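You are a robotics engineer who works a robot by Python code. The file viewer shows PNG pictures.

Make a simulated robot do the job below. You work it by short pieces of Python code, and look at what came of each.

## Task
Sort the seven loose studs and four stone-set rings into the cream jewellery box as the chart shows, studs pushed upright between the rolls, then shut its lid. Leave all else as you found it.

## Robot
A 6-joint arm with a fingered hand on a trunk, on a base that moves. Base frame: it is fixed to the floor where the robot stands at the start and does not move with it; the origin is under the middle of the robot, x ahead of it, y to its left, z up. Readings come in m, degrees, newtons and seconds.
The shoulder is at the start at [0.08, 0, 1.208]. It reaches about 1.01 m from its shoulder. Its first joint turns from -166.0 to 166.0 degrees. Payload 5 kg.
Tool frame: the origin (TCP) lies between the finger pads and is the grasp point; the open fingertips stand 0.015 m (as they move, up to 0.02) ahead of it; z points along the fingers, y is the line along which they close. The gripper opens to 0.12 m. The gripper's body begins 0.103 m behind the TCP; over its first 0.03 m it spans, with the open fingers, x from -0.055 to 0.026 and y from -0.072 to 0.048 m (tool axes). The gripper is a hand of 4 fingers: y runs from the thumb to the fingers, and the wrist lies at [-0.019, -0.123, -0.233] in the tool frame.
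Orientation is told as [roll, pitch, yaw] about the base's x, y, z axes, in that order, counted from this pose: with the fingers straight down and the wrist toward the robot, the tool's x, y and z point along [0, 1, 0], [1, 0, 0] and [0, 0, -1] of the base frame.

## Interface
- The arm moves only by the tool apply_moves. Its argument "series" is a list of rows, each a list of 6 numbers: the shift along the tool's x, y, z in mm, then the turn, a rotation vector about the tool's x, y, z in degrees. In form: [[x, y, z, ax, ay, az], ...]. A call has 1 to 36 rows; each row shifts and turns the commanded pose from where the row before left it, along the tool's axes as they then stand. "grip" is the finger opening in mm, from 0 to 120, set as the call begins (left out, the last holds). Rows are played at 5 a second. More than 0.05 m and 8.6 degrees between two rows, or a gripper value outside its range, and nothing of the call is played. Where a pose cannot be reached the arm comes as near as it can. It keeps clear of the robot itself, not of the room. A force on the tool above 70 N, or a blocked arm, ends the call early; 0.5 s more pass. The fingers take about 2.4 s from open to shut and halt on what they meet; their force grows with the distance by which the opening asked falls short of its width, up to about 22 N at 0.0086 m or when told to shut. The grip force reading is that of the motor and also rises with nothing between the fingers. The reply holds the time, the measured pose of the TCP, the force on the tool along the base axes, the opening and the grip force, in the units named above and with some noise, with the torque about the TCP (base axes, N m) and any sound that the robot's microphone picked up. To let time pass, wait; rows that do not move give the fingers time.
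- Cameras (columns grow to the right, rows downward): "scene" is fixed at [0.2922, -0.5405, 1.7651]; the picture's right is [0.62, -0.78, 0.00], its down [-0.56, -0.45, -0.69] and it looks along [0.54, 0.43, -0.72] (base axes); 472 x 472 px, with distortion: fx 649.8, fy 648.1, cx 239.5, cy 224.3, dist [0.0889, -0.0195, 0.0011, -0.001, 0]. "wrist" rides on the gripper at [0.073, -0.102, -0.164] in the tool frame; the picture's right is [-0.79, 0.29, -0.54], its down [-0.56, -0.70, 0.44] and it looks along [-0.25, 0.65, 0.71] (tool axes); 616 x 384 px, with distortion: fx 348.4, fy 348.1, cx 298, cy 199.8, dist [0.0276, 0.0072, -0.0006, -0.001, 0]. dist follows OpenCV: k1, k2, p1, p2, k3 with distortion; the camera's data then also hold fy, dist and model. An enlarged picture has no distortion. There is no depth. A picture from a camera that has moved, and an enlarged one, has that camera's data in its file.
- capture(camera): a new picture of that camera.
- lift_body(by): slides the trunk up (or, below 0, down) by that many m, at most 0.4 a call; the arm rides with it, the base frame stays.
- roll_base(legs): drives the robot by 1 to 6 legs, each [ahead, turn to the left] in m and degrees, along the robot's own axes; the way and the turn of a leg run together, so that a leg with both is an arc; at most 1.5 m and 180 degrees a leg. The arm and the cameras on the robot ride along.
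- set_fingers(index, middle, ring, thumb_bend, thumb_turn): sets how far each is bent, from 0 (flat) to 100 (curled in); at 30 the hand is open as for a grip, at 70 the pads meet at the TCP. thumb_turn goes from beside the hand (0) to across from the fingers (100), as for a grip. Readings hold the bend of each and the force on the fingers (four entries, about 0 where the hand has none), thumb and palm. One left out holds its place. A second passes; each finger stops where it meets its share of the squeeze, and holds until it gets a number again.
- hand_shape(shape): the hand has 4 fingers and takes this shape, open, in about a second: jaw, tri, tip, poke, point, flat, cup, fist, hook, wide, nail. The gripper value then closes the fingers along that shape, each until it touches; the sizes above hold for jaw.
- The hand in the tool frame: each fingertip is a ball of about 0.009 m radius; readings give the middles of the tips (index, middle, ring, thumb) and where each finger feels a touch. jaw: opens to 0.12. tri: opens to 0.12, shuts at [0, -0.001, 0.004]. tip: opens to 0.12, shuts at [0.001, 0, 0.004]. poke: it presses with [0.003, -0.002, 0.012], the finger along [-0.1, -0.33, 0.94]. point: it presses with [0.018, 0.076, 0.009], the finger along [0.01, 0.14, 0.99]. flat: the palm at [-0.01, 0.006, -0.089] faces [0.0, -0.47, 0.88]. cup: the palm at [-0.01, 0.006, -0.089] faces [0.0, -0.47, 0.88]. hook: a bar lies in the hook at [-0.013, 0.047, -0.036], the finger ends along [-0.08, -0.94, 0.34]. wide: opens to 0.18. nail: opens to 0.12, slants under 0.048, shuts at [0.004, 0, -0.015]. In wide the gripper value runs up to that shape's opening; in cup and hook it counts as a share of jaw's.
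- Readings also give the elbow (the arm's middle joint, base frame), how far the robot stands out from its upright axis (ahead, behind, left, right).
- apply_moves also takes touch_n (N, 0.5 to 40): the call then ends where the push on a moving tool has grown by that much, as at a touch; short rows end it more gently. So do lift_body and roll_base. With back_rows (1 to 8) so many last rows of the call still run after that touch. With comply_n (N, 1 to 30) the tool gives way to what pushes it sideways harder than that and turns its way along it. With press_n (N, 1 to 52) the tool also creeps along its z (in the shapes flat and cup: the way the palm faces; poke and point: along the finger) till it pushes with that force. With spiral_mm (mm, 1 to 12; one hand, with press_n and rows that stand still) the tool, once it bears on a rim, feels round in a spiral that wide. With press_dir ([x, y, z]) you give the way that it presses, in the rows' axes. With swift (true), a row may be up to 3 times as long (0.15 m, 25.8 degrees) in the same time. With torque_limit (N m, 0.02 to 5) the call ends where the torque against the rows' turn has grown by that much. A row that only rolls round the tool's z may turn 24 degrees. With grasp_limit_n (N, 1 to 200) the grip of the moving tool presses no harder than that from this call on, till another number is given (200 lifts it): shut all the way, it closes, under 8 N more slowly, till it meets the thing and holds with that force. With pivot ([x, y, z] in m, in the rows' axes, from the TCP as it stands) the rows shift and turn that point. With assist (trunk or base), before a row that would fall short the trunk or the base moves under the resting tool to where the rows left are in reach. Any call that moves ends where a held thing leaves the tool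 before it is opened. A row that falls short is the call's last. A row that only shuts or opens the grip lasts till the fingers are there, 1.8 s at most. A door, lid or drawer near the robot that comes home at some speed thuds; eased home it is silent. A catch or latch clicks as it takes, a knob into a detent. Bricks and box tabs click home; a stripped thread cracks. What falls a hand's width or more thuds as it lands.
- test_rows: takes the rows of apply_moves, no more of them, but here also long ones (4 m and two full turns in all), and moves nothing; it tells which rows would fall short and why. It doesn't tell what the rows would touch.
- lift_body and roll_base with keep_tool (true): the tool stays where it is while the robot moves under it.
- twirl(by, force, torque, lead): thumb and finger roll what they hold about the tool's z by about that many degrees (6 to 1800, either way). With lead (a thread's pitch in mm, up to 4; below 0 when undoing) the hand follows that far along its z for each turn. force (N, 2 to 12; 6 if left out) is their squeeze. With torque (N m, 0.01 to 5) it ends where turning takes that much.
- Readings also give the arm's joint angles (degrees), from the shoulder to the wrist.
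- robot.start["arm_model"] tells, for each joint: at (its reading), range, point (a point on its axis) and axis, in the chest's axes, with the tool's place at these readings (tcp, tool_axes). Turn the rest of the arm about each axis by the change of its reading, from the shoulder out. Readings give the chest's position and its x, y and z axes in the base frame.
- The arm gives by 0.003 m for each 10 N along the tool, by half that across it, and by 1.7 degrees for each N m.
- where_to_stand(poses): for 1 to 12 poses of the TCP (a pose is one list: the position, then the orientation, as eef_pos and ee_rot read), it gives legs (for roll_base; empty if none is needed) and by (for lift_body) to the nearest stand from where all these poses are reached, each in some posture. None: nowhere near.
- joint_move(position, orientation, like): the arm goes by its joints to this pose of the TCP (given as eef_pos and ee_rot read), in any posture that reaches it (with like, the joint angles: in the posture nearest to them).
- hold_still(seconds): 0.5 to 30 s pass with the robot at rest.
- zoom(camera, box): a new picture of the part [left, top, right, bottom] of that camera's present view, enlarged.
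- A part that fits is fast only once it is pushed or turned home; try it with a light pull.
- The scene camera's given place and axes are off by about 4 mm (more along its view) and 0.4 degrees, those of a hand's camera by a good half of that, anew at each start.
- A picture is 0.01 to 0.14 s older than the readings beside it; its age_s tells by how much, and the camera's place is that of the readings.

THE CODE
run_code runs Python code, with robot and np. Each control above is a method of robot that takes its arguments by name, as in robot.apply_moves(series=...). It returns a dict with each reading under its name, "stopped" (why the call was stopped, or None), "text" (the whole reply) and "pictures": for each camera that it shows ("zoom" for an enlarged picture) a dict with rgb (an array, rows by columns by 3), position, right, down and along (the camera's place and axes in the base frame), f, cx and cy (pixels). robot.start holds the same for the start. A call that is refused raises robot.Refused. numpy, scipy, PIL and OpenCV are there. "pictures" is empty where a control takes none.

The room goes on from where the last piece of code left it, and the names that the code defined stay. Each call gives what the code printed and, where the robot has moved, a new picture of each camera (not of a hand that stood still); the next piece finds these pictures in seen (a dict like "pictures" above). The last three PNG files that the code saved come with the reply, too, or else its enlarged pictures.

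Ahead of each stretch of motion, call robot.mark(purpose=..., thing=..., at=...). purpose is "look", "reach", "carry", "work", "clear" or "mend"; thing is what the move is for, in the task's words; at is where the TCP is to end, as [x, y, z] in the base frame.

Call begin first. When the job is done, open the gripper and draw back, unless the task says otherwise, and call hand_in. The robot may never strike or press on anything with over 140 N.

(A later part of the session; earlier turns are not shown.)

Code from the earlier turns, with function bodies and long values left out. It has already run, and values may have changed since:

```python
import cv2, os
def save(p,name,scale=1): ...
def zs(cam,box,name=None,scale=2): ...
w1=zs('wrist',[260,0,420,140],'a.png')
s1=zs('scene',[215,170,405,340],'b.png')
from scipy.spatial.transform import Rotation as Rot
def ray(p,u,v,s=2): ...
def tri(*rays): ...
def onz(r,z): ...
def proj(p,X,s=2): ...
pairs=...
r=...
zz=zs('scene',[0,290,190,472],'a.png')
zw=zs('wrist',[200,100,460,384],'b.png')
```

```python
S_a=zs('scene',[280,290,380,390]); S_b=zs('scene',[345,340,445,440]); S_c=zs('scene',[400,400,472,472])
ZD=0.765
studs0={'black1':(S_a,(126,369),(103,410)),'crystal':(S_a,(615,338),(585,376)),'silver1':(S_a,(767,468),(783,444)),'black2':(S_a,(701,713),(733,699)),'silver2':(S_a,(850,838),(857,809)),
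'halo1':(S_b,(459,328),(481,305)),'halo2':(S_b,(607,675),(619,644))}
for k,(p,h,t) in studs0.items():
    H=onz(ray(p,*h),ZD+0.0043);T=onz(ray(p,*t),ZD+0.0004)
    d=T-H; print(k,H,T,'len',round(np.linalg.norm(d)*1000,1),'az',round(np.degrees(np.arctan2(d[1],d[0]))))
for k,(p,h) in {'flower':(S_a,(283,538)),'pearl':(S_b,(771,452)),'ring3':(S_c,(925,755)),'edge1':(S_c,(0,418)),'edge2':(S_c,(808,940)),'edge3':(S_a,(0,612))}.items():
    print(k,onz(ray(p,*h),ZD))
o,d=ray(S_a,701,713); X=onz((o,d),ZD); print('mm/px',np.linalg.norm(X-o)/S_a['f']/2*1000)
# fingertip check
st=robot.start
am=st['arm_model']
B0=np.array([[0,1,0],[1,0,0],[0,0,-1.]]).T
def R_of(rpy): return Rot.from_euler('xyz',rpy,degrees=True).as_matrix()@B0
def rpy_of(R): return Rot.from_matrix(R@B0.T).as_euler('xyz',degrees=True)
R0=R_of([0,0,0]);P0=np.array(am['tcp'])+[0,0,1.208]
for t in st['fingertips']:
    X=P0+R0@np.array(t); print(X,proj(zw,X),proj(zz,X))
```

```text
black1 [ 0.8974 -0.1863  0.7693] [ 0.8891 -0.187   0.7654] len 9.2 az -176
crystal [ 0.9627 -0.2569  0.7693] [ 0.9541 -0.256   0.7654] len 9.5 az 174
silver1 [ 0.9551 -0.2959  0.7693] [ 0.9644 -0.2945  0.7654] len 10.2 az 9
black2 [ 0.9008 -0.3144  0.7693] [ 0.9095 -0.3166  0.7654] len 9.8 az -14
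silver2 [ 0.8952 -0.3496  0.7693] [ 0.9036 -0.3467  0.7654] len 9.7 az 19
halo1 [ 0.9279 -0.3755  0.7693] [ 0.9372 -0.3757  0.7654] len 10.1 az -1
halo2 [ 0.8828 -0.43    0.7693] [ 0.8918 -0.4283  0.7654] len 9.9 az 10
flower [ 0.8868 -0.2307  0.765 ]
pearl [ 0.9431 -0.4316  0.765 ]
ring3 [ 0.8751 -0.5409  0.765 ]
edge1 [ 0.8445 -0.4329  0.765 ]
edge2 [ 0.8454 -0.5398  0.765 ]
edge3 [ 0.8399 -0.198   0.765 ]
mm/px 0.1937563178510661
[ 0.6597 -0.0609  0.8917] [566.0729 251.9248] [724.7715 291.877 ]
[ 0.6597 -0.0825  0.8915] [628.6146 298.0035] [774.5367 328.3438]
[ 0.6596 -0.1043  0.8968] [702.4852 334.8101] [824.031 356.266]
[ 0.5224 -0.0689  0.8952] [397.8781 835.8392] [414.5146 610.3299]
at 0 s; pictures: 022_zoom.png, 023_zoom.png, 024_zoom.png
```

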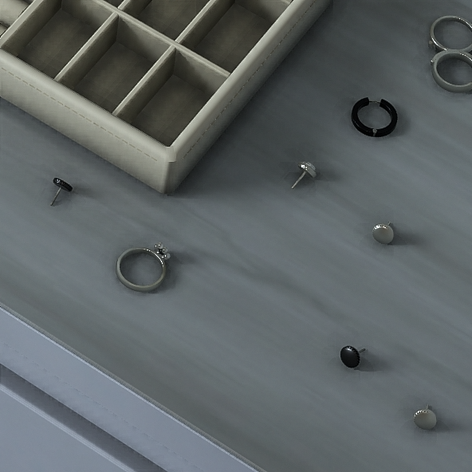

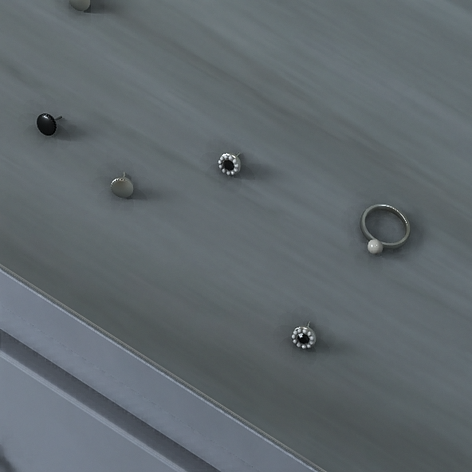

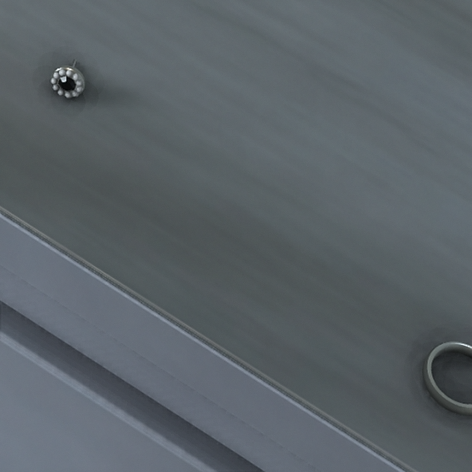

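```python
lib=r'''
import numpy as np
from scipy.spatial.transform import Rotation as Rot
from scipy.optimize import least_squares
Q0=np.array(am['at']);AX=np.array(am['axis'],float);PT=np.array(am['point'],float);RNG=np.array(am['range'],float)
ACT=[0,1,3,4,5,6]
for i in ACT: AX[i]/=np.linalg.norm(AX[i])
TCP0=np.array(am['tcp']);RT0=Rot.from_matrix(np.array(am['tool_axes']).T).as_matrix()
def rodr(a,t):
    K=np.array([[0,-a[2],a[1]],[a[2],0,-a[0]],[-a[1],a[0],0]])
    return np.eye(3)+np.sin(t)*K+(1-np.cos(t))*K@K
def fk(q,full=False):
    R=np.eye(3);p=np.zeros(3);pts=[];axs=[]
    for i in ACT:
        pts.append(R@PT[i]+p);axs.append(R@AX[i])
        Ri=rodr(AX[i],np.radians(q[i]-Q0[i]))
        p=p+R@(PT[i]-Ri@PT[i]);R=R@Ri
    P=R@TCP0+p;RR=R@RT0
    return (P,RR,pts,axs) if full else (P,RR)
def ik(P,R,q,iters=60):
    q=np.array(q,float)
    for it in range(iters):
        p,r,pts,axs=fk(q,True)
        e=np.r_[P-p,0.3*Rot.from_matrix(R@r.T).as_rotvec()]
        if np.linalg.norm(e)<1e-5: break
        J=np.array([np.r_[np.cross(a,p-o),0.3*a] for a,o in zip(axs,pts)]).T
        dq=np.linalg.solve(J.T@J+1e-5*np.eye(6),J.T@e)
        m=np.abs(dq).max()
        if m>0.4: dq*=0.4/m
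        q[ACT]+=np.degrees(dq)
    return q,np.linalg.norm(e)
def margin(q): return min(min(q[i]-RNG[i,0],RNG[i,1]-q[i]) for i in ACT)
def Rz(a): return Rot.from_euler('z',a,degrees=True).as_matrix()
def Ry(a): return Rot.from_euler('y',a,degrees=True).as_matrix()
def Rx(a): return Rot.from_euler('x',a,degrees=True).as_matrix()
def Rt(yaw,tilt=0,lean=0):
    # tilt>0: fingers point toward tool +x (hand body leans to the ring-finger side)
    return Rz(yaw)@B0@Ry(tilt)@Rx(lean)
'''
exec(lib)
def solve(P,R,base,seed=None):
    bx,by,bh,sz=base
    Pc=Rz(-bh)@(np.array(P)-[bx,by,sz]);Rc=Rz(-bh)@R
    best=None
    for s in ([seed] if seed is not None else [[0,20,0,90,0,-70,0],[0,20,0,90,60,-70,0],[0,20,0,90,-60,-70,0]]):
        q,e=ik(Pc,Rc,s)
        q=(q+180)%360-180
        if e<1e-4 and q[5]<0 and q[3]>0:
            return q
    return None
print(Rt(0,30)[:,2],Rt(90,30)[:,2],Rt(-90,30)[:,2])
for base in [(0.35,-0.15,0,1.35),(0.35,-0.15,0,1.5),(0.42,-0.2,0,1.45)]:
    print('BASE',base)
    for nm,P,R in [('pick+90',(0.92,-0.38,0.775),Rt(90,-34)),('pick-90',(0.92,-0.38,0.775),Rt(-90,34)),('pickneg+90',(0.93,-0.22,0.775),Rt(90,34)),('pickneg-90',(0.93,-0.22,0.775),Rt(-90,-34)),
                   ('pl 90,34',(1.0,-0.07,0.795),Rt(90,34)),('pl 45,34',(1.0,-0.07,0.795),Rt(45,34)),('pl 0,34',(1.0,-0.07,0.795),Rt(0,34)),('pl 0,-34',(1.0,-0.07,0.795),Rt(0,-34)),('pl -90,-34',(1.0,-0.07,0.795),Rt(-90,-34)),('pl 90,-34',(1.0,-0.07,0.795),Rt(90,-34)),('pl -90,34',(1.0,-0.07,0.795),Rt(-90,34)),
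                   ('ring',(0.89,-0.55,0.775),Rt(0)),('ring90',(0.89,-0.55,0.775),Rt(90)),('cell',(1.05,-0.2,0.8),Rt(90)),('cell0',(1.05,-0.2,0.8),Rt(0)),('lid',(1.23,-0.1,0.8),Rt(0))]:
        q=solve(P,R,base)
        if q is None: print(nm,None);continue
        pts=fk(q,True)[2]
        print(nm,np.round(q[ACT]),round(margin(q)),'elbow',np.round(pts[2]+[base[0],base[1],base[3]],2))
```

```text
[ 0.     0.5   -0.866] [-0.5    0.    -0.866] [ 0.5    0.    -0.866]
BASE (0.35, -0.15, 0, 1.35)
pick+90 [  43.   20.   77.   49.  -99. -138.] 16 elbow [ 0.56 -0.27  0.98]
pick-90 [ 17.  -3. 102. -31. -60.  90.] 45 elbow [ 0.45 -0.16  0.94]
pickneg+90 None
pickneg-90 [  -5.   38.   45.  -38. -115.   77.] 0 elbow [ 0.71 -0.13  1.05]
pl 90,34 None
pl 45,34 [ 11.  34.  53.  48. -90. -46.] 25 elbow [ 0.69 -0.2   1.03]
pl 0,34 [  8.  10.  90.  35. -66.  -1.] 49 elbow [ 0.54 -0.17  0.96]
pl 0,-34 [-23.  16.  86. -42. -77.  13.] 38 elbow [ 0.56 -0.09  0.97]
pl -90,-34 None
pl 90,-34 [   5.   11.   92.   41.  -77. -107.] 38 elbow [ 0.55 -0.16  0.96]
pl -90,34 [-26.  13.  86. -47. -88. 124.] 27 elbow [ 0.55 -0.09  0.96]
ring [ 51.  23.  76.  29. -76. -52.] 39 elbow [ 0.55 -0.3   0.99]
ring90 None
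cell [  15.   48.   36.   36.  -94. -106.] 21 elbow [ 0.75 -0.24  1.11]
cell0 [  8.  18.  88.   5. -69.  -8.] 46 elbow [ 0.59 -0.17  0.98]
lid [ -3.  55.  22.  -2. -40.   4.] 20 elbow [ 0.79 -0.13  1.15]
BASE (0.35, -0.15, 0, 1.5)
pick+90 [  43.   28.   37.   49.  -78. -161.] 11 elbow [ 0.59 -0.3   1.16]
pick-90 [ 17.   1.  72. -44. -39. 111.] 61 elbow [ 0.47 -0.16  1.09]
pickneg+90 None
pickneg-90 None
pl 90,34 None
pl 45,34 None
pl 0,34 [  8.  14.  58.  48. -45. -23.] 56 elbow [ 0.57 -0.17  1.12]
pl 0,-34 [-23.  19.  55. -50. -57.  34.] 53 elbow [ 0.59 -0.08  1.13]
pl -90,-34 None
pl 90,-34 [   5.   14.   63.   49.  -58. -127.] 45 elbow [ 0.57 -0.16  1.11]
pl -90,34 [-26.  18.  53. -52. -70. 146.] 26 elbow [ 0.57 -0.08  1.12]
ring [ 51.  30.  40.  37. -51. -71.] 38 elbow [ 0.58 -0.33  1.16]
ring90 None
cell None
cell0 [  8.  20.  60.   7. -44. -11.] 58 elbow [ 0.6  -0.17  1.13]
lid None
BASE (0.42, -0.2, 0, 1.45)
pick+90 [  45.    8.   76.   48.  -92. -148.] 23 elbow [ 0.57 -0.27  1.05]
pick-90 [ 12. -13.  94. -41. -50. 108.] 53 elbow [ 0.45 -0.19  1.04]
pickneg+90 None
pickneg-90 [ -11.   31.   41.  -32. -109.   89.] 6 elbow [ 0.74 -0.15  1.12]
pl 90,34 None
pl 45,34 [  7.  24.  53.  50. -80. -51.] 35 elbow [ 0.7  -0.22  1.09]
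pl 0,34 [  2.   0.  85.  38. -51.  -6.] 62 elbow [ 0.54 -0.2   1.04]
pl 0,-34 [-33.  10.  76. -47. -73.  30.] 42 elbow [ 0.59 -0.14  1.06]
pl -90,-34 None
pl 90,-34 [  -1.    1.   88.   42.  -62. -112.] 53 elbow [ 0.55 -0.2   1.04]
pl -90,34 [-36.   9.  75. -49. -85. 142.] 30 elbow [ 0.58 -0.14  1.05]
ring [ 54.  11.  77.  32. -68. -61.] 47 elbow [ 0.57 -0.3   1.06]
ring90 None
cell [  12.   33.   47.   36.  -89. -106.] 26 elbow [ 0.75 -0.25  1.13]
cell0 [  3.   7.  87.   2. -57.  -3.] 58 elbow [ 0.59 -0.2   1.05]
lid [ -8.  42.  31.  -8. -36.  12.] 29 elbow [ 0.8  -0.16  1.17]
at 0 s; pictures: none, as the robot has not moved
```

```python
poses=[]
for k,(x,y,az) in {'s1':(0.965,-0.29,9),'b2':(0.91,-0.31,-14),'s2':(0.905,-0.345,19),'h1':(0.94,-0.37,0),'h2':(0.895,-0.425,10)}.items():
    poses.append(('A_'+k,(x,y,0.775),Rt(90+az,-40)))
    poses.append(('B_'+k,(x,y,0.775),Rt(-90+az,40)))
for k,(x,y,az) in {'b1':(0.91,-0.18,4),'cr':(0.975,-0.25,-6)}.items():
    poses.append(('A_'+k,(x,y,0.775),Rt(90+az,22)))
    poses.append(('B_'+k,(x,y,0.775),Rt(-90+az,-22)))
for nm,P in [('L',(1.01,-0.03,0.795)),('R',(0.95,-0.1,0.795))]:
    poses+= [('pl%s45,28'%nm,P,Rt(45,28)),('pl%s0,28'%nm,P,Rt(0,28)),('pl%s90,-46'%nm,P,Rt(90,-46)),('pl%s-90,46'%nm,P,Rt(-90,46)),('pl%s-45,-28'%nm,P,Rt(-45,-28))]
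poses+=[('ring',(0.89,-0.55,0.775),Rt(0)),('cell',(1.05,-0.2,0.8),Rt(45)),('lid',(1.23,-0.1,0.8),Rt(0))]
for sy in (-0.1,-0.2,-0.3):
  for sz in (1.25,1.35,1.45):
    base=(0.45,sy,0,sz); out=[]
    for nm,P,R in poses:
        q=solve(P,R,base)
        out.append(-99 if q is None else round(margin(q)))
    print(sy,sz,out)
print([p[0] for p in poses])
```

```text
-0.1 1.25 [0, 21, 9, 19, -14, 19, 0, 23, -11, 24, -25, -15, -16, -12, 8, 27, 25, 20, -3, -1, 21, 20, 20, -3, 19, 11, 38]
-0.1 1.35 [9, 36, 19, 34, -4, 34, 9, 38, -1, 39, -12, -4, -2, 0, 18, 40, 39, 30, 8, 10, 34, 34, 35, 8, 32, 23, 53]
-0.1 1.45 [11, 53, 23, 43, -4, 51, 10, 55, -6, 56, 5, 9, -99, 14, 31, 57, 38, 19, 20, 22, 50, 28, 22, 20, 47, 37, 47]
-0.2 1.25 [6, 19, 17, 19, -10, 13, 4, 18, -9, 15, -20, -23, -15, -19, 15, 27, 25, 12, -6, 6, 18, 16, 13, -9, 17, 14, 38]
-0.2 1.35 [15, 34, 29, 34, -1, 29, 14, 34, 0, 31, -8, -11, -2, -7, 26, 40, 39, 21, 4, 18, 31, 31, 22, 1, 31, 28, 53]
-0.2 1.45 [19, 50, 30, 28, 5, 43, 18, 50, 4, 47, 7, 2, 16, 8, 38, 56, 52, 12, 18, 30, 48, 40, 14, 13, 45, 42, 45]
-0.3 1.25 [15, 21, 14, 8, -2, 11, 12, 18, -4, 12, -13, -28, -10, -24, 22, 31, 29, 8, -7, 15, 19, 17, 5, -12, 17, 18, 39]
-0.3 1.35 [26, 37, 29, 18, 7, 28, 23, 34, 6, 28, -1, -16, 2, -11, 34, 44, 42, 16, 5, 27, 32, 32, 13, -2, 33, 33, 54]
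-0.3 1.45 [28, 35, 41, 16, 14, 41, 26, 36, 12, 41, 13, 0, 18, 5, 47, 60, 60, 2, -99, 39, 49, 50, 7, 11, 48, 48, 34]
['A_s1', 'B_s1', 'A_b2', 'B_b2', 'A_s2', 'B_s2', 'A_h1', 'B_h1', 'A_h2', 'B_h2', 'A_b1', 'B_b1', 'A_cr', 'B_cr', 'plL45,28', 'plL0,28', 'plL90,-46', 'plL-90,46', 'plL-45,-28', 'plR45,28', 'plR0,28', 'plR90,-46', 'plR-90,46', 'plR-45,-28', 'ring', 'cell', 'lid']
at 0 s; pictures: none, as the robot has not moved
```

```python
LOG=[]
def rec(r,show=True):
    global last
    last=r; LOG.append({k:v for k,v in r.items() if k!='pictures'})
    if show:
        print('t',r['clock'],'stop',r['stopped'],'pos',r['eef_pos'],'rot',r['ee_rot'],'F',r['ft_force'],'open',r['opening'],'ff',r['finger forces'])
    return r
robot.mark(purpose='reach',thing='stone-set rings',at=[1.04,-0.27,1.137])
r=rec(robot.lift_body(by=0.24))
print(r['text'])
W={}
W['lift']=robot.capture(camera='wrist')['pictures']['wrist']
print({k:v for k,v in W['lift'].items() if k!='rgb'})
```

```text
t 3.5 stop None pos [0.5911, -0.0689, 1.1364] rot [0.1, -0.1, 0.0] F [0.9, -0.3, 0.2] open 0.1197 ff [0.0, 0.1, 0.0, 0.0, 0.0, 0.0]
clock: 3.5
eef_pos: [0.5911, -0.0689, 1.1364]
ee_rot: [0.1, -0.1, 0.0]
ft_force: [0.9, -0.3, 0.2]
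wrist_torque: [0.0, 0.02, 0.02]
opening: 0.1197
finger_force: 0.1
shape: jaw
bend: [30.0, 30.0, 30.0, 30.0, 97.0]
finger forces: [0.0, 0.1, 0.0, 0.0, 0.0, 0.0]
fingertips: [[0.0079, 0.0684, 0.0047], [-0.0137, 0.0684, 0.0049], [-0.0355, 0.0683, -0.0004], [-0.0001, -0.0689, 0.0012]]
joint angles: [12.8, 23.7, 0.0, 127.2, 8.4, -114.3, -6.8]
elbow: [0.2743, -0.0439, 1.09]
trunk travel left (down, up): [-0.727, 0.113]
robot x, y, heading: [0.0004, -0.0003, -0.2]
stands out: [0.684, 0.296, 0.338, 0.338]
chest position: [0.0006, 0.0008, 1.4487]
chest axes: [[1.0, 0.0, -0.0003], [0.0, 1.0, 0.0001], [0.0003, -0.0001, 1.0]]
{'position': array([0.4911, 0.0047, 1.301 ]), 'right': array([ 0.2872, -0.7899,  0.5419]), 'down': array([-0.701 , -0.5589, -0.443 ]), 'along': array([ 0.6527, -0.2526, -0.7142]), 'f': 348.4, 'cx': 298.0, 'cy': 199.8, 'fy': 348.1, 'dist': array([ 0.0276,  0.0072, -0.0006, -0.001 ,  0.    ]), 'model': 'radial', 'age_s': 0.046}
at 3 s; pictures: scene, wrist
```

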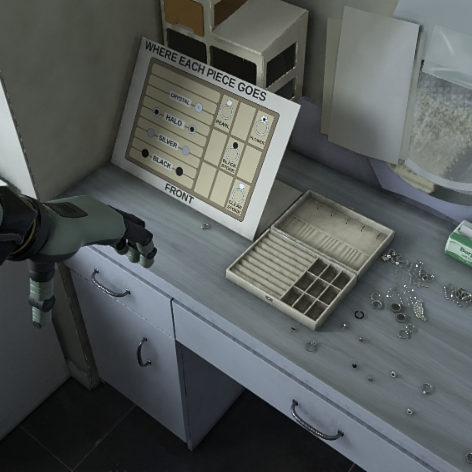

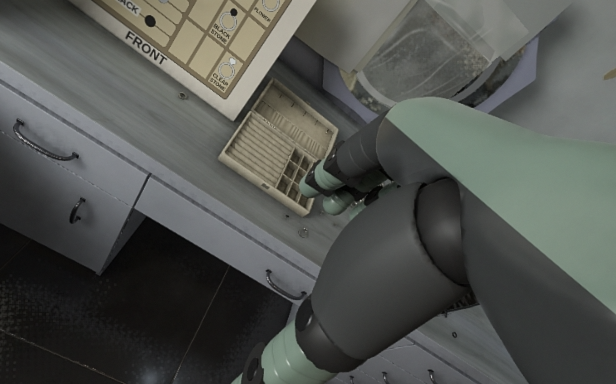

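```python
Z={}
Z['lift_box']=zs('wrist',[170,70,370,240],'a.png')
Z['lift_right']=zs('wrist',[400,280,520,384],'b.png')
Z['lift_scene']=zs('scene',[10,190,170,350],'c.png')
print(onz(ray(W['lift'],454,335,1),0.765))
```

```text
[ 0.9157 -0.6765  0.765 ]
at 3 s; pictures: a.png, b.png, c.png
```

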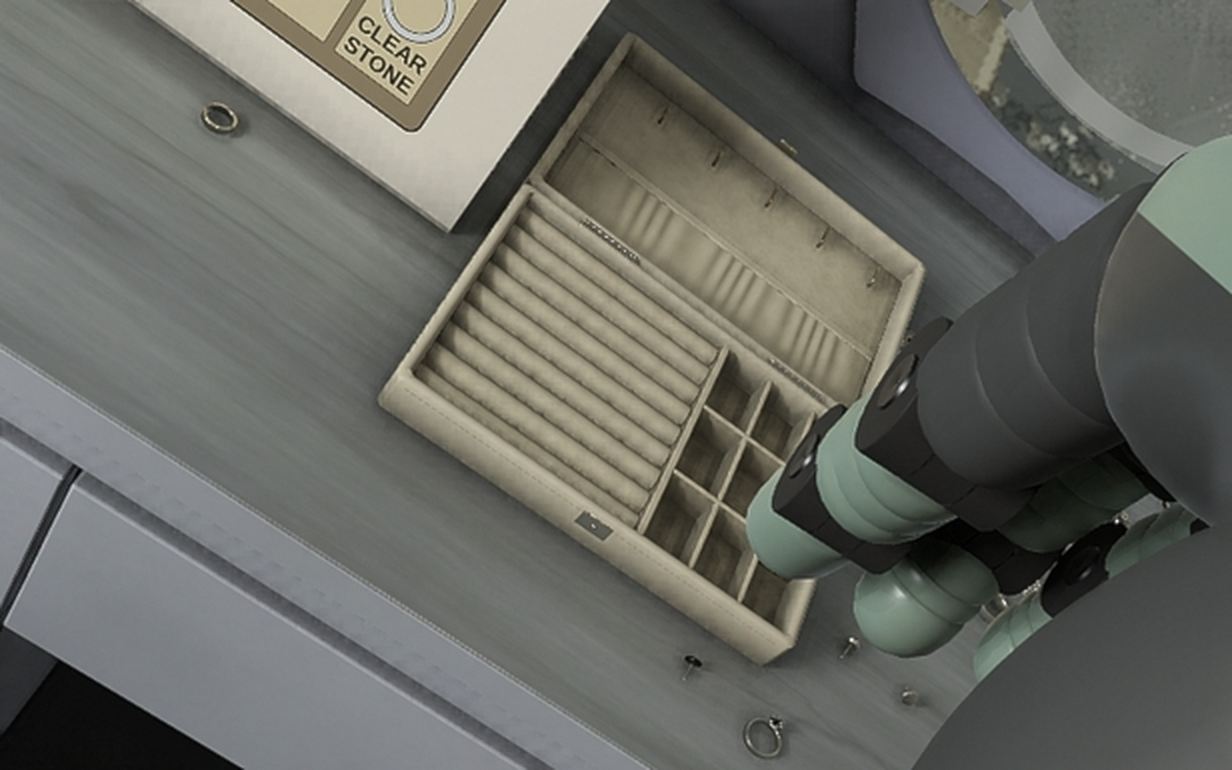

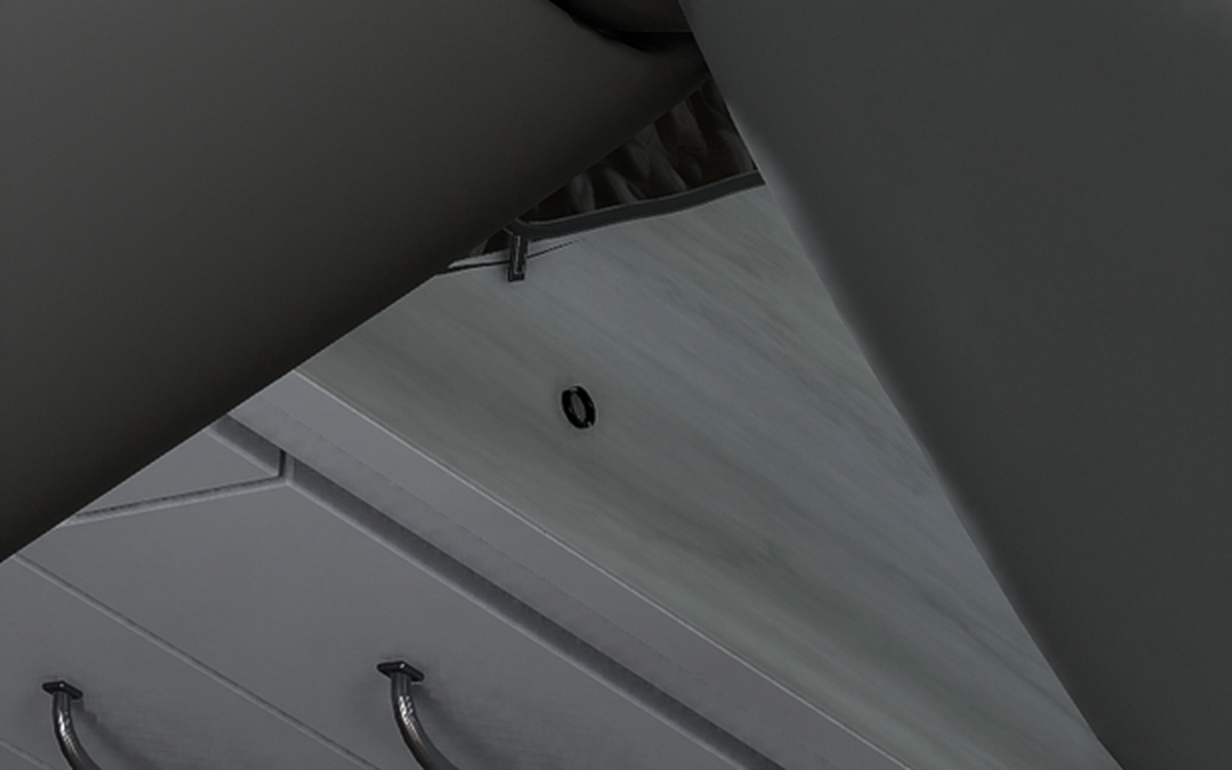

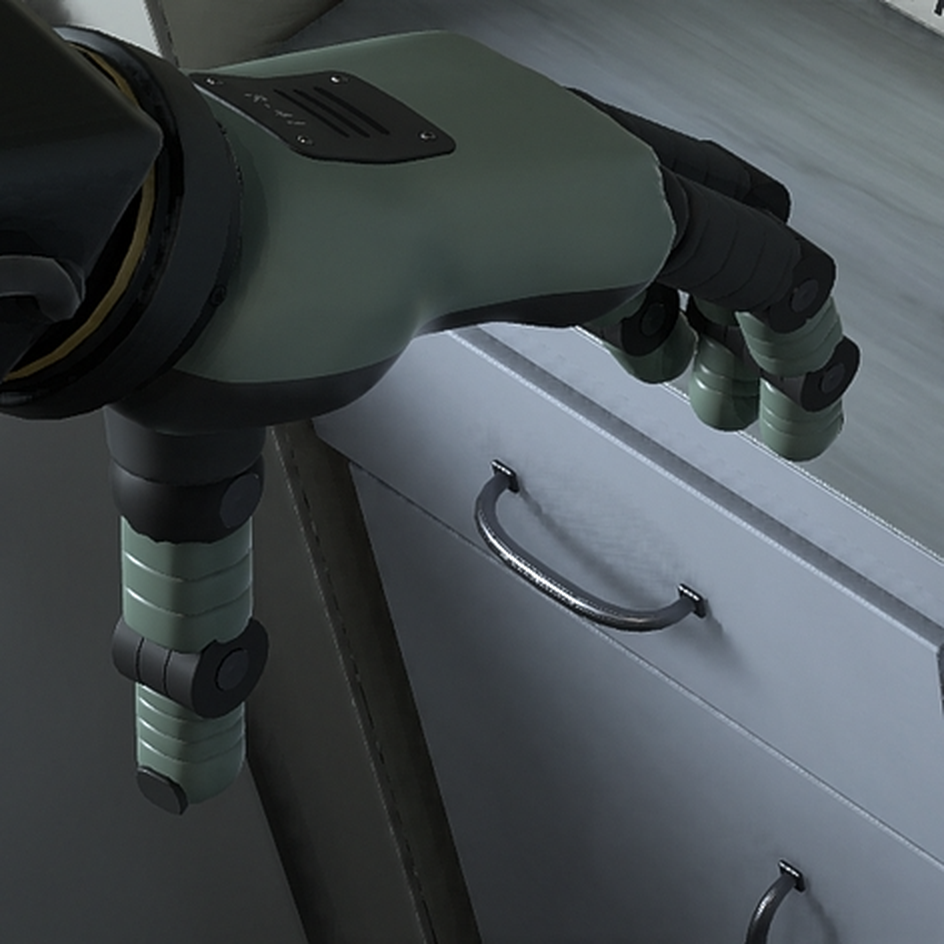

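```python
w2=Z['lift_box']
p2={'clasp':(594,525),'chartcorner':(448,232),'FLbot':(379,403),'FLtop_in':(411,374),'BLtop_in':(533,191),'divback':(725,349),'div1':(705,407),'div2':(675,470),'divfront':(640,528),'x11':(748,438),'x21':(719,502),'lidFR':(922,268),'lidtab':(789,146)}
for k,b in p2.items():
    print(k,*tri(ray(w1,*pairs[k][0]),ray(w2,*b)))
robot.mark(purpose='reach',thing='stone-set rings',at=[1.02,-0.27,1.137])
th=2*np.degrees(np.arctan2(0.19,0.44)); Rr=0.44/2/np.sin(np.radians(th)); L=Rr*np.radians(th); print(th,L)
r=rec(robot.roll_base(legs=[[round(L,3),-round(th,1)]]))
print(r['robot x, y, heading'])
W['arc1']=robot.capture(camera='wrist')['pictures']['wrist']
```

```text
clasp [ 0.9477 -0.104   0.7789] [0.71, 0.71]
chartcorner [1.0591 0.0198 0.7641] [0.32, 0.32]
FLbot [0.9469 0.0013 0.7645] [0.84, 0.84]
FLtop_in [ 0.9496 -0.0026  0.7887] [0.69, 0.69]
BLtop_in [ 1.0922 -0.0006  0.7878] [0.89, 0.89]
divback [ 1.0856 -0.1201  0.7869] [1.01, 1.01]
div1 [ 1.0445 -0.1245  0.7855] [0.61, 0.61]
div2 [ 0.9989 -0.125   0.7847] [0.47, 0.47]
divfront [ 0.9561 -0.1221  0.7854] [0.36, 0.36]
x11 [ 1.0448 -0.1501  0.7857] [1.12, 1.12]
x21 [ 0.9988 -0.1505  0.7848] [0.79, 0.79]
lidFR [ 1.2431 -0.2027  0.789 ] [1.31, 1.31]
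lidtab [ 1.2488 -0.1     0.793 ] [1.45, 1.45]
46.71112971857201 0.246402517904255
t 6.7 stop None pos [0.5718, -0.5715, 1.1368] rot [-0.1, -0.1, -46.9] F [0.6, -0.4, 0.1] open 0.1199 ff [0.0, 0.0, 0.1, 0.1, 0.0, 0.0]
[0.2187, -0.095, -46.7]
at 7 s; pictures: scene, wrist
```

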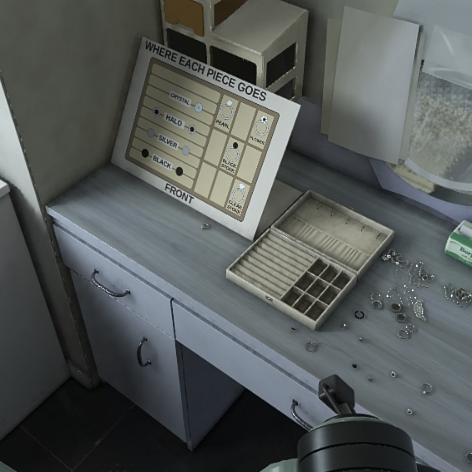

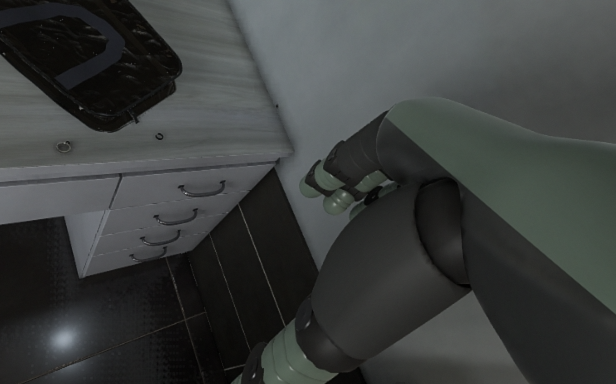

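```python
Z['arc_ring']=zs('wrist',[20,115,120,180],'a.png')
Z['arc_all']=zs('wrist',[0,0,300,190],'b.png')
Z['arc_scene']=zs('scene',[270,340,402,472],'c.png')
print(onz(ray(W['arc1'],63,147,1),0.765),onz(ray(W['arc1'],160,136,1),0.765),onz(ray(W['arc1'],293,150,1),0.765))
```

```text
[ 0.9001 -0.5366  0.765 ] [ 0.9194 -0.6849  0.765 ] [ 0.8783 -0.9809  0.765 ]
at 7 s; pictures: a.png, b.png, c.png
```

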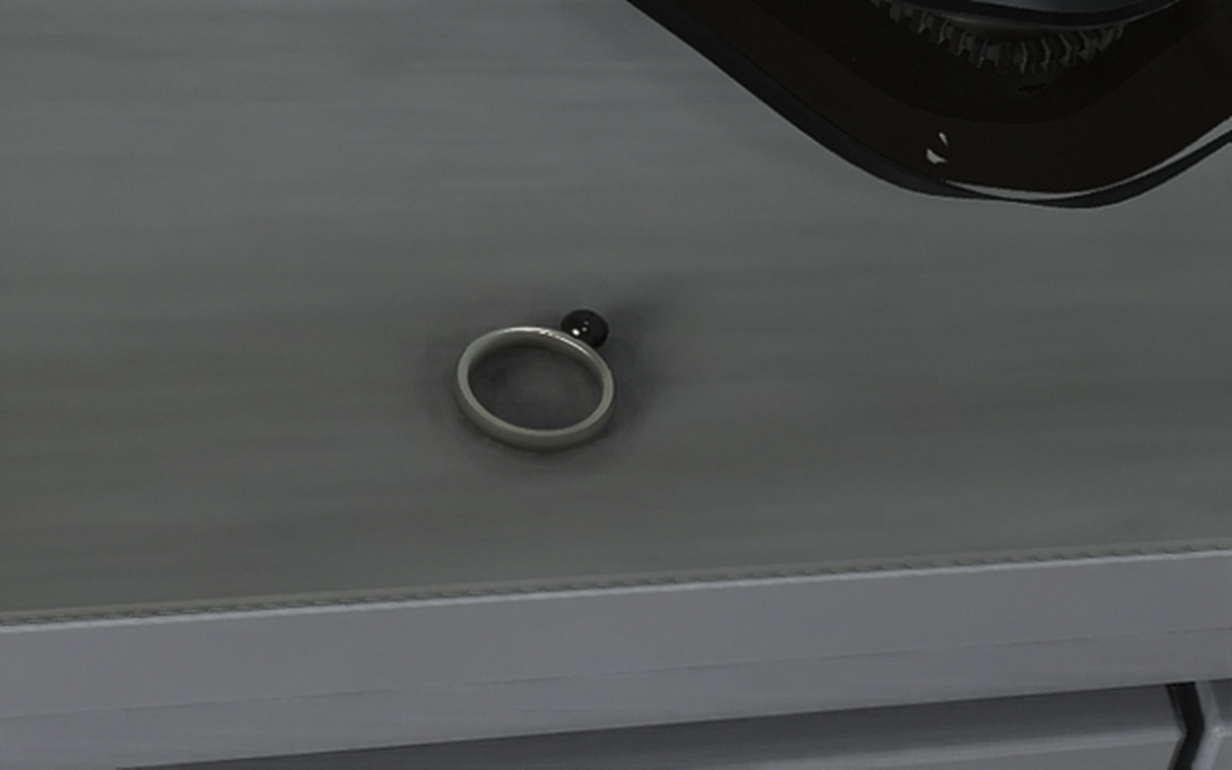

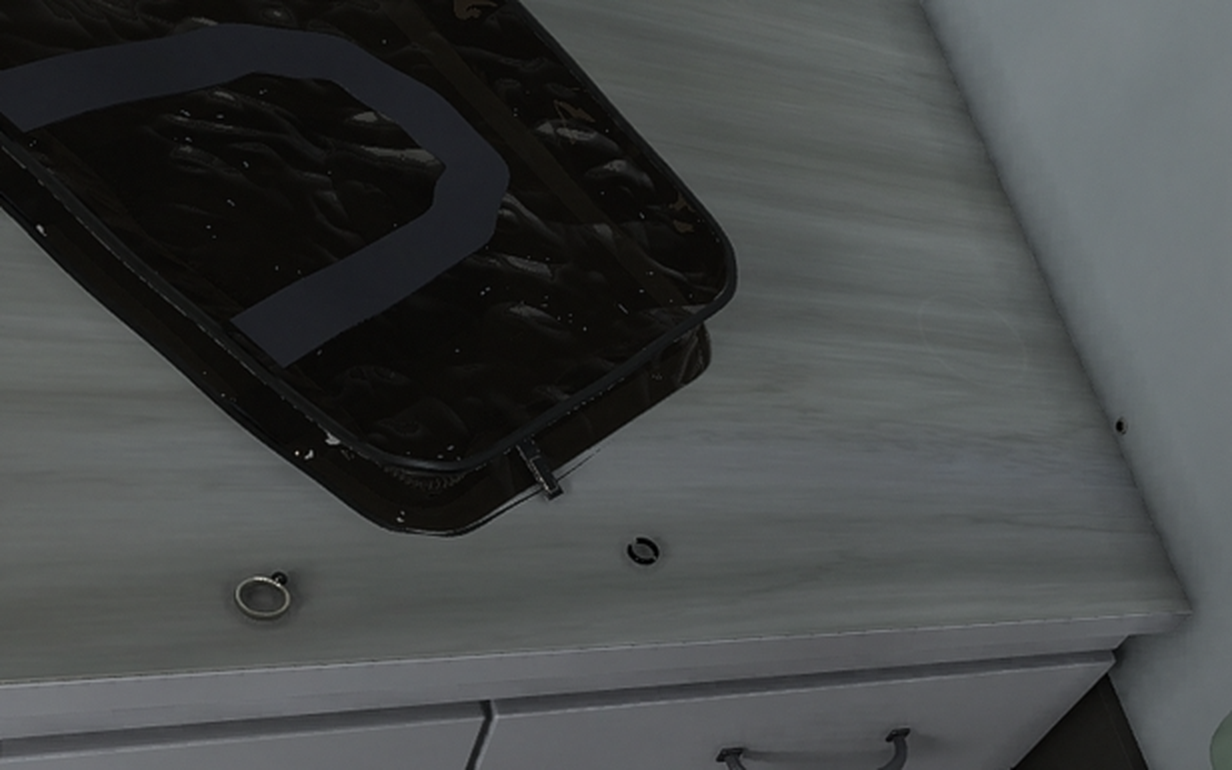

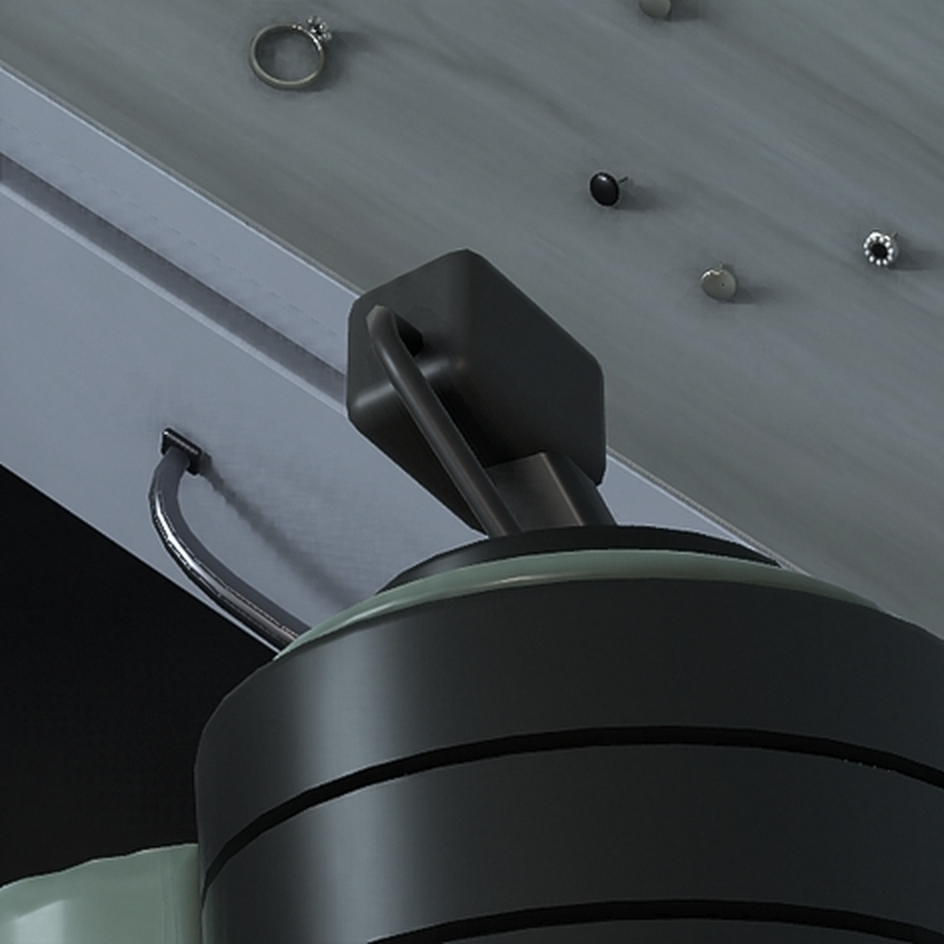

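```python
r=rec(robot.roll_base(legs=[[0.275,46.7]]))
print(r['robot x, y, heading'],r['chest position'],r['chest axes'])
W['arc2']=robot.capture(camera='wrist')['pictures']['wrist']
```

```text
t 12.7 stop stopped in leg 1: the robot was blocked (the scanner: something stands in the base's way); the commanded pose is now the measured one pos [0.8683, -0.4529, 1.1359] rot [-0.1, 0.0, -21.0] F [0.3, 0.0, -0.2] open 0.1199 ff [0.1, 0.0, 0.0, 0.0, 0.0, 0.1]
[0.3411, -0.1768, -21.3] [0.3414, -0.1775, 1.4492] [[0.9335, -0.3587, -0.0001], [0.3587, 0.9335, 0.0], [0.0001, -0.0001, 1.0]]
at 13 s; pictures: scene, wrist
```

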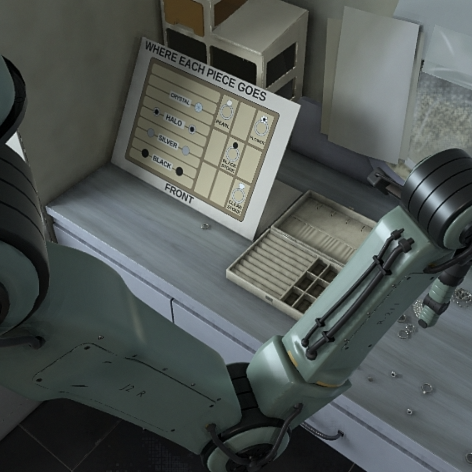

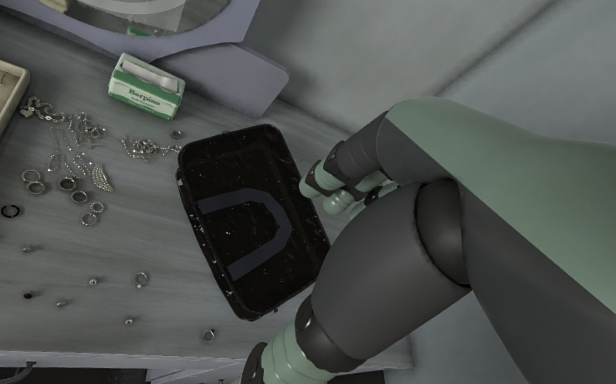

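```python
print(r['text'])
Z['a2_1']=zs('wrist',[110,100,212,165],'a.png')
Z['a2_2']=zs('wrist',[0,220,230,364],'b.png')
Z['a2_3']=zs('wrist',[0,130,160,230],'c.png')
print(onz(ray(W['arc2'],177,133,1),0.765))
```

```text
clock: 12.7
eef_pos: [0.8683, -0.4529, 1.1359]
ee_rot: [-0.1, 0.0, -21.0]
ft_force: [0.3, 0.0, -0.2]
wrist_torque: [-0.01, 0.0, 0.04]
opening: 0.1199
finger_force: 0.1
shape: jaw
bend: [30.0, 30.0, 30.0, 30.0, 97.0]
finger forces: [0.1, 0.0, 0.0, 0.0, 0.0, 0.1]
fingertips: [[0.0079, 0.0684, 0.0047], [-0.0137, 0.0684, 0.0049], [-0.0355, 0.0683, -0.0004], [-0.0001, -0.0689, 0.0012]]
joint angles: [12.8, 23.7, 0.0, 127.2, 8.4, -114.4, -6.8]
elbow: [0.5829, -0.3155, 1.0916]
trunk travel left (down, up): [-0.727, 0.113]
robot x, y, heading: [0.3411, -0.1768, -21.3]
stands out: [0.684, 0.296, 0.338, 0.338]
chest position: [0.3414, -0.1775, 1.4492]
chest axes: [[0.9335, -0.3587, -0.0001], [0.3587, 0.9335, 0.0], [0.0001, -0.0001, 1.0]]
stops so far: 1
stopped in leg 1: the robot was blocked (the scanner: something stands in the base's way); the commanded pose is now the measured one
[ 1.251  -0.4315  0.765 ]
at 13 s; pictures: a.png, b.png, c.png
```

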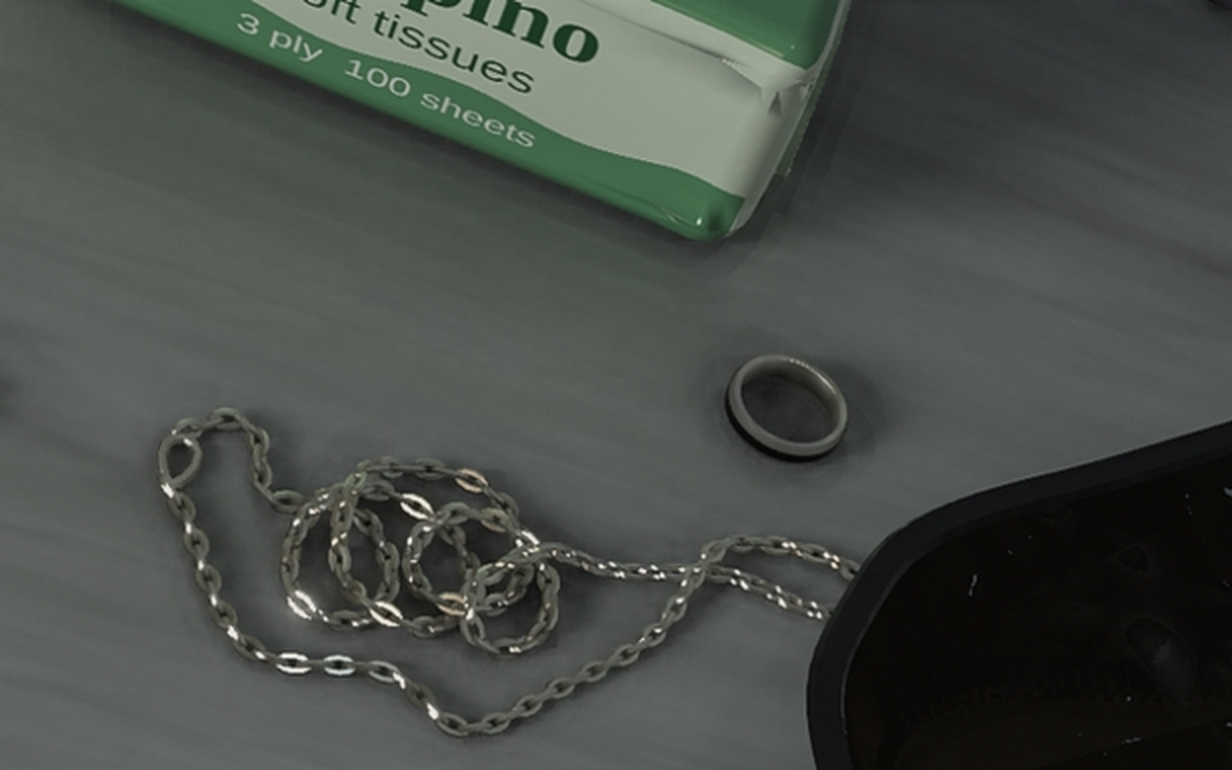

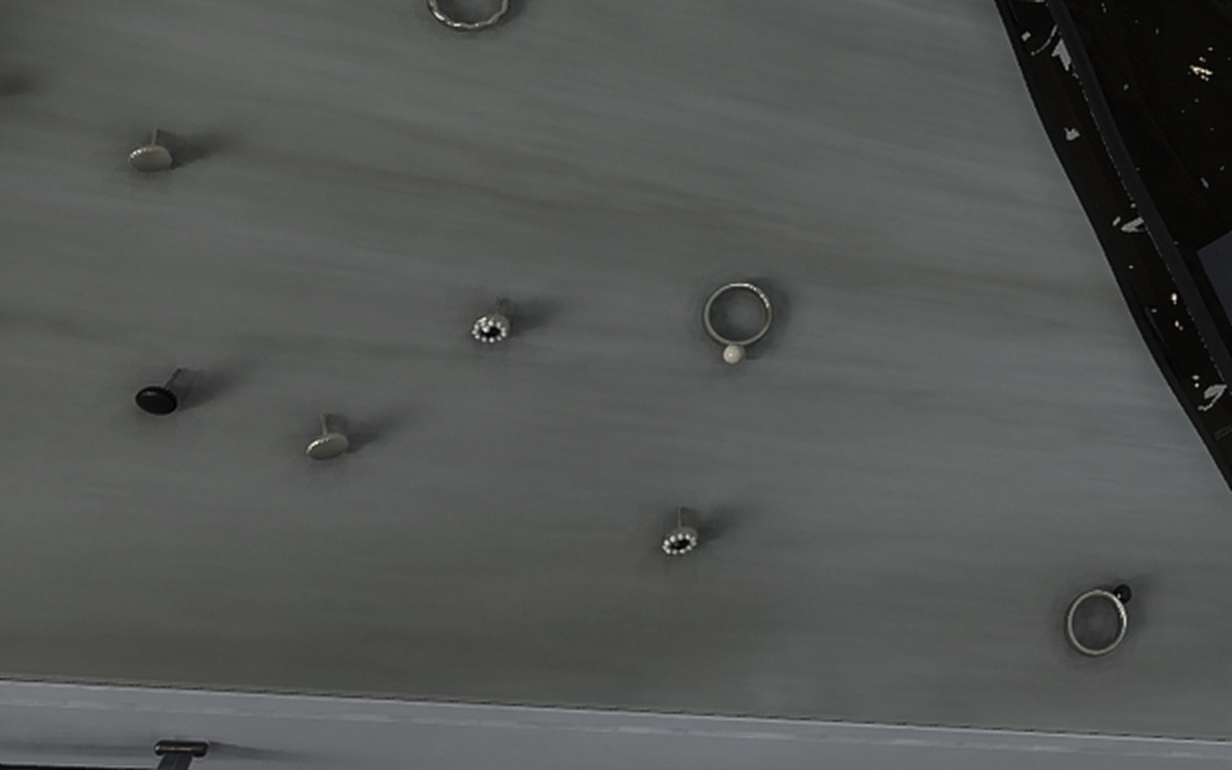

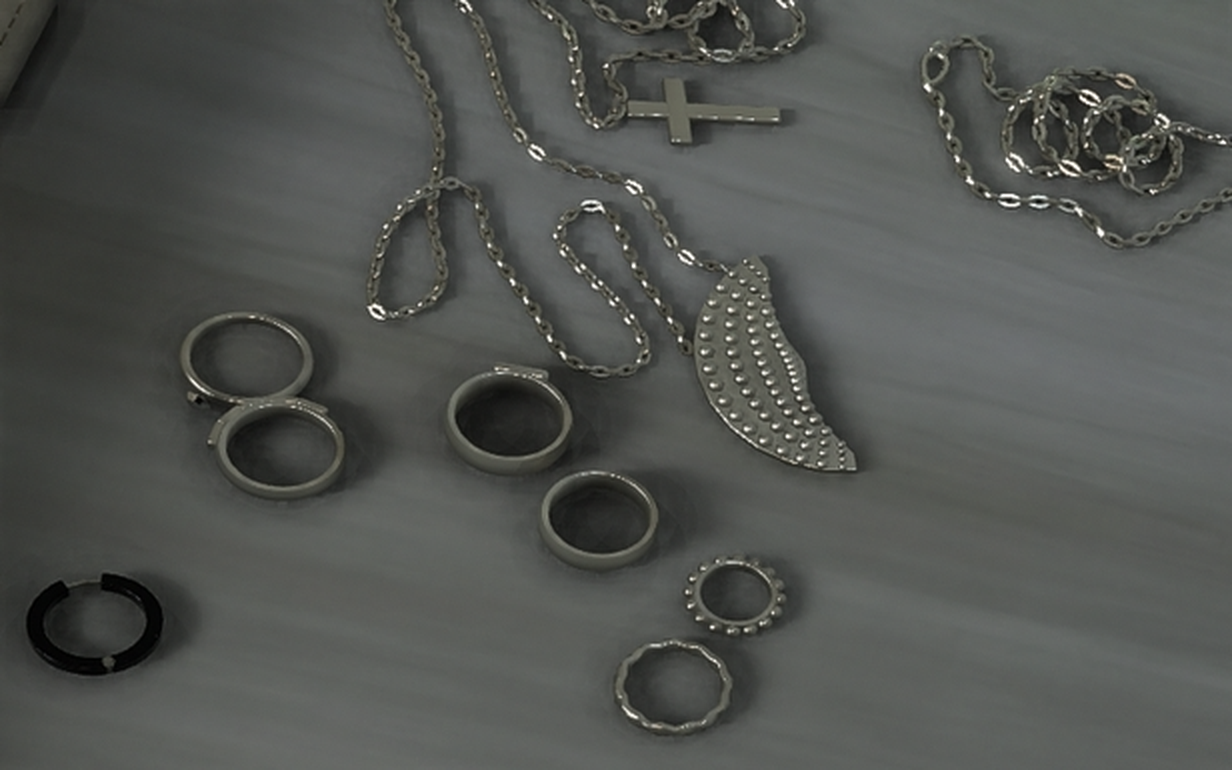

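```python
Z['a2_clear']=zs('wrist',[5,160,65,200],'a.png')
Z['a2_bands']=zs('wrist',[50,170,120,230],'b.png')
Z['a2_rest']=zs('wrist',[0,40,200,165],'c.png')
```

```text
at 13 s; pictures: a.png, b.png, c.png
```

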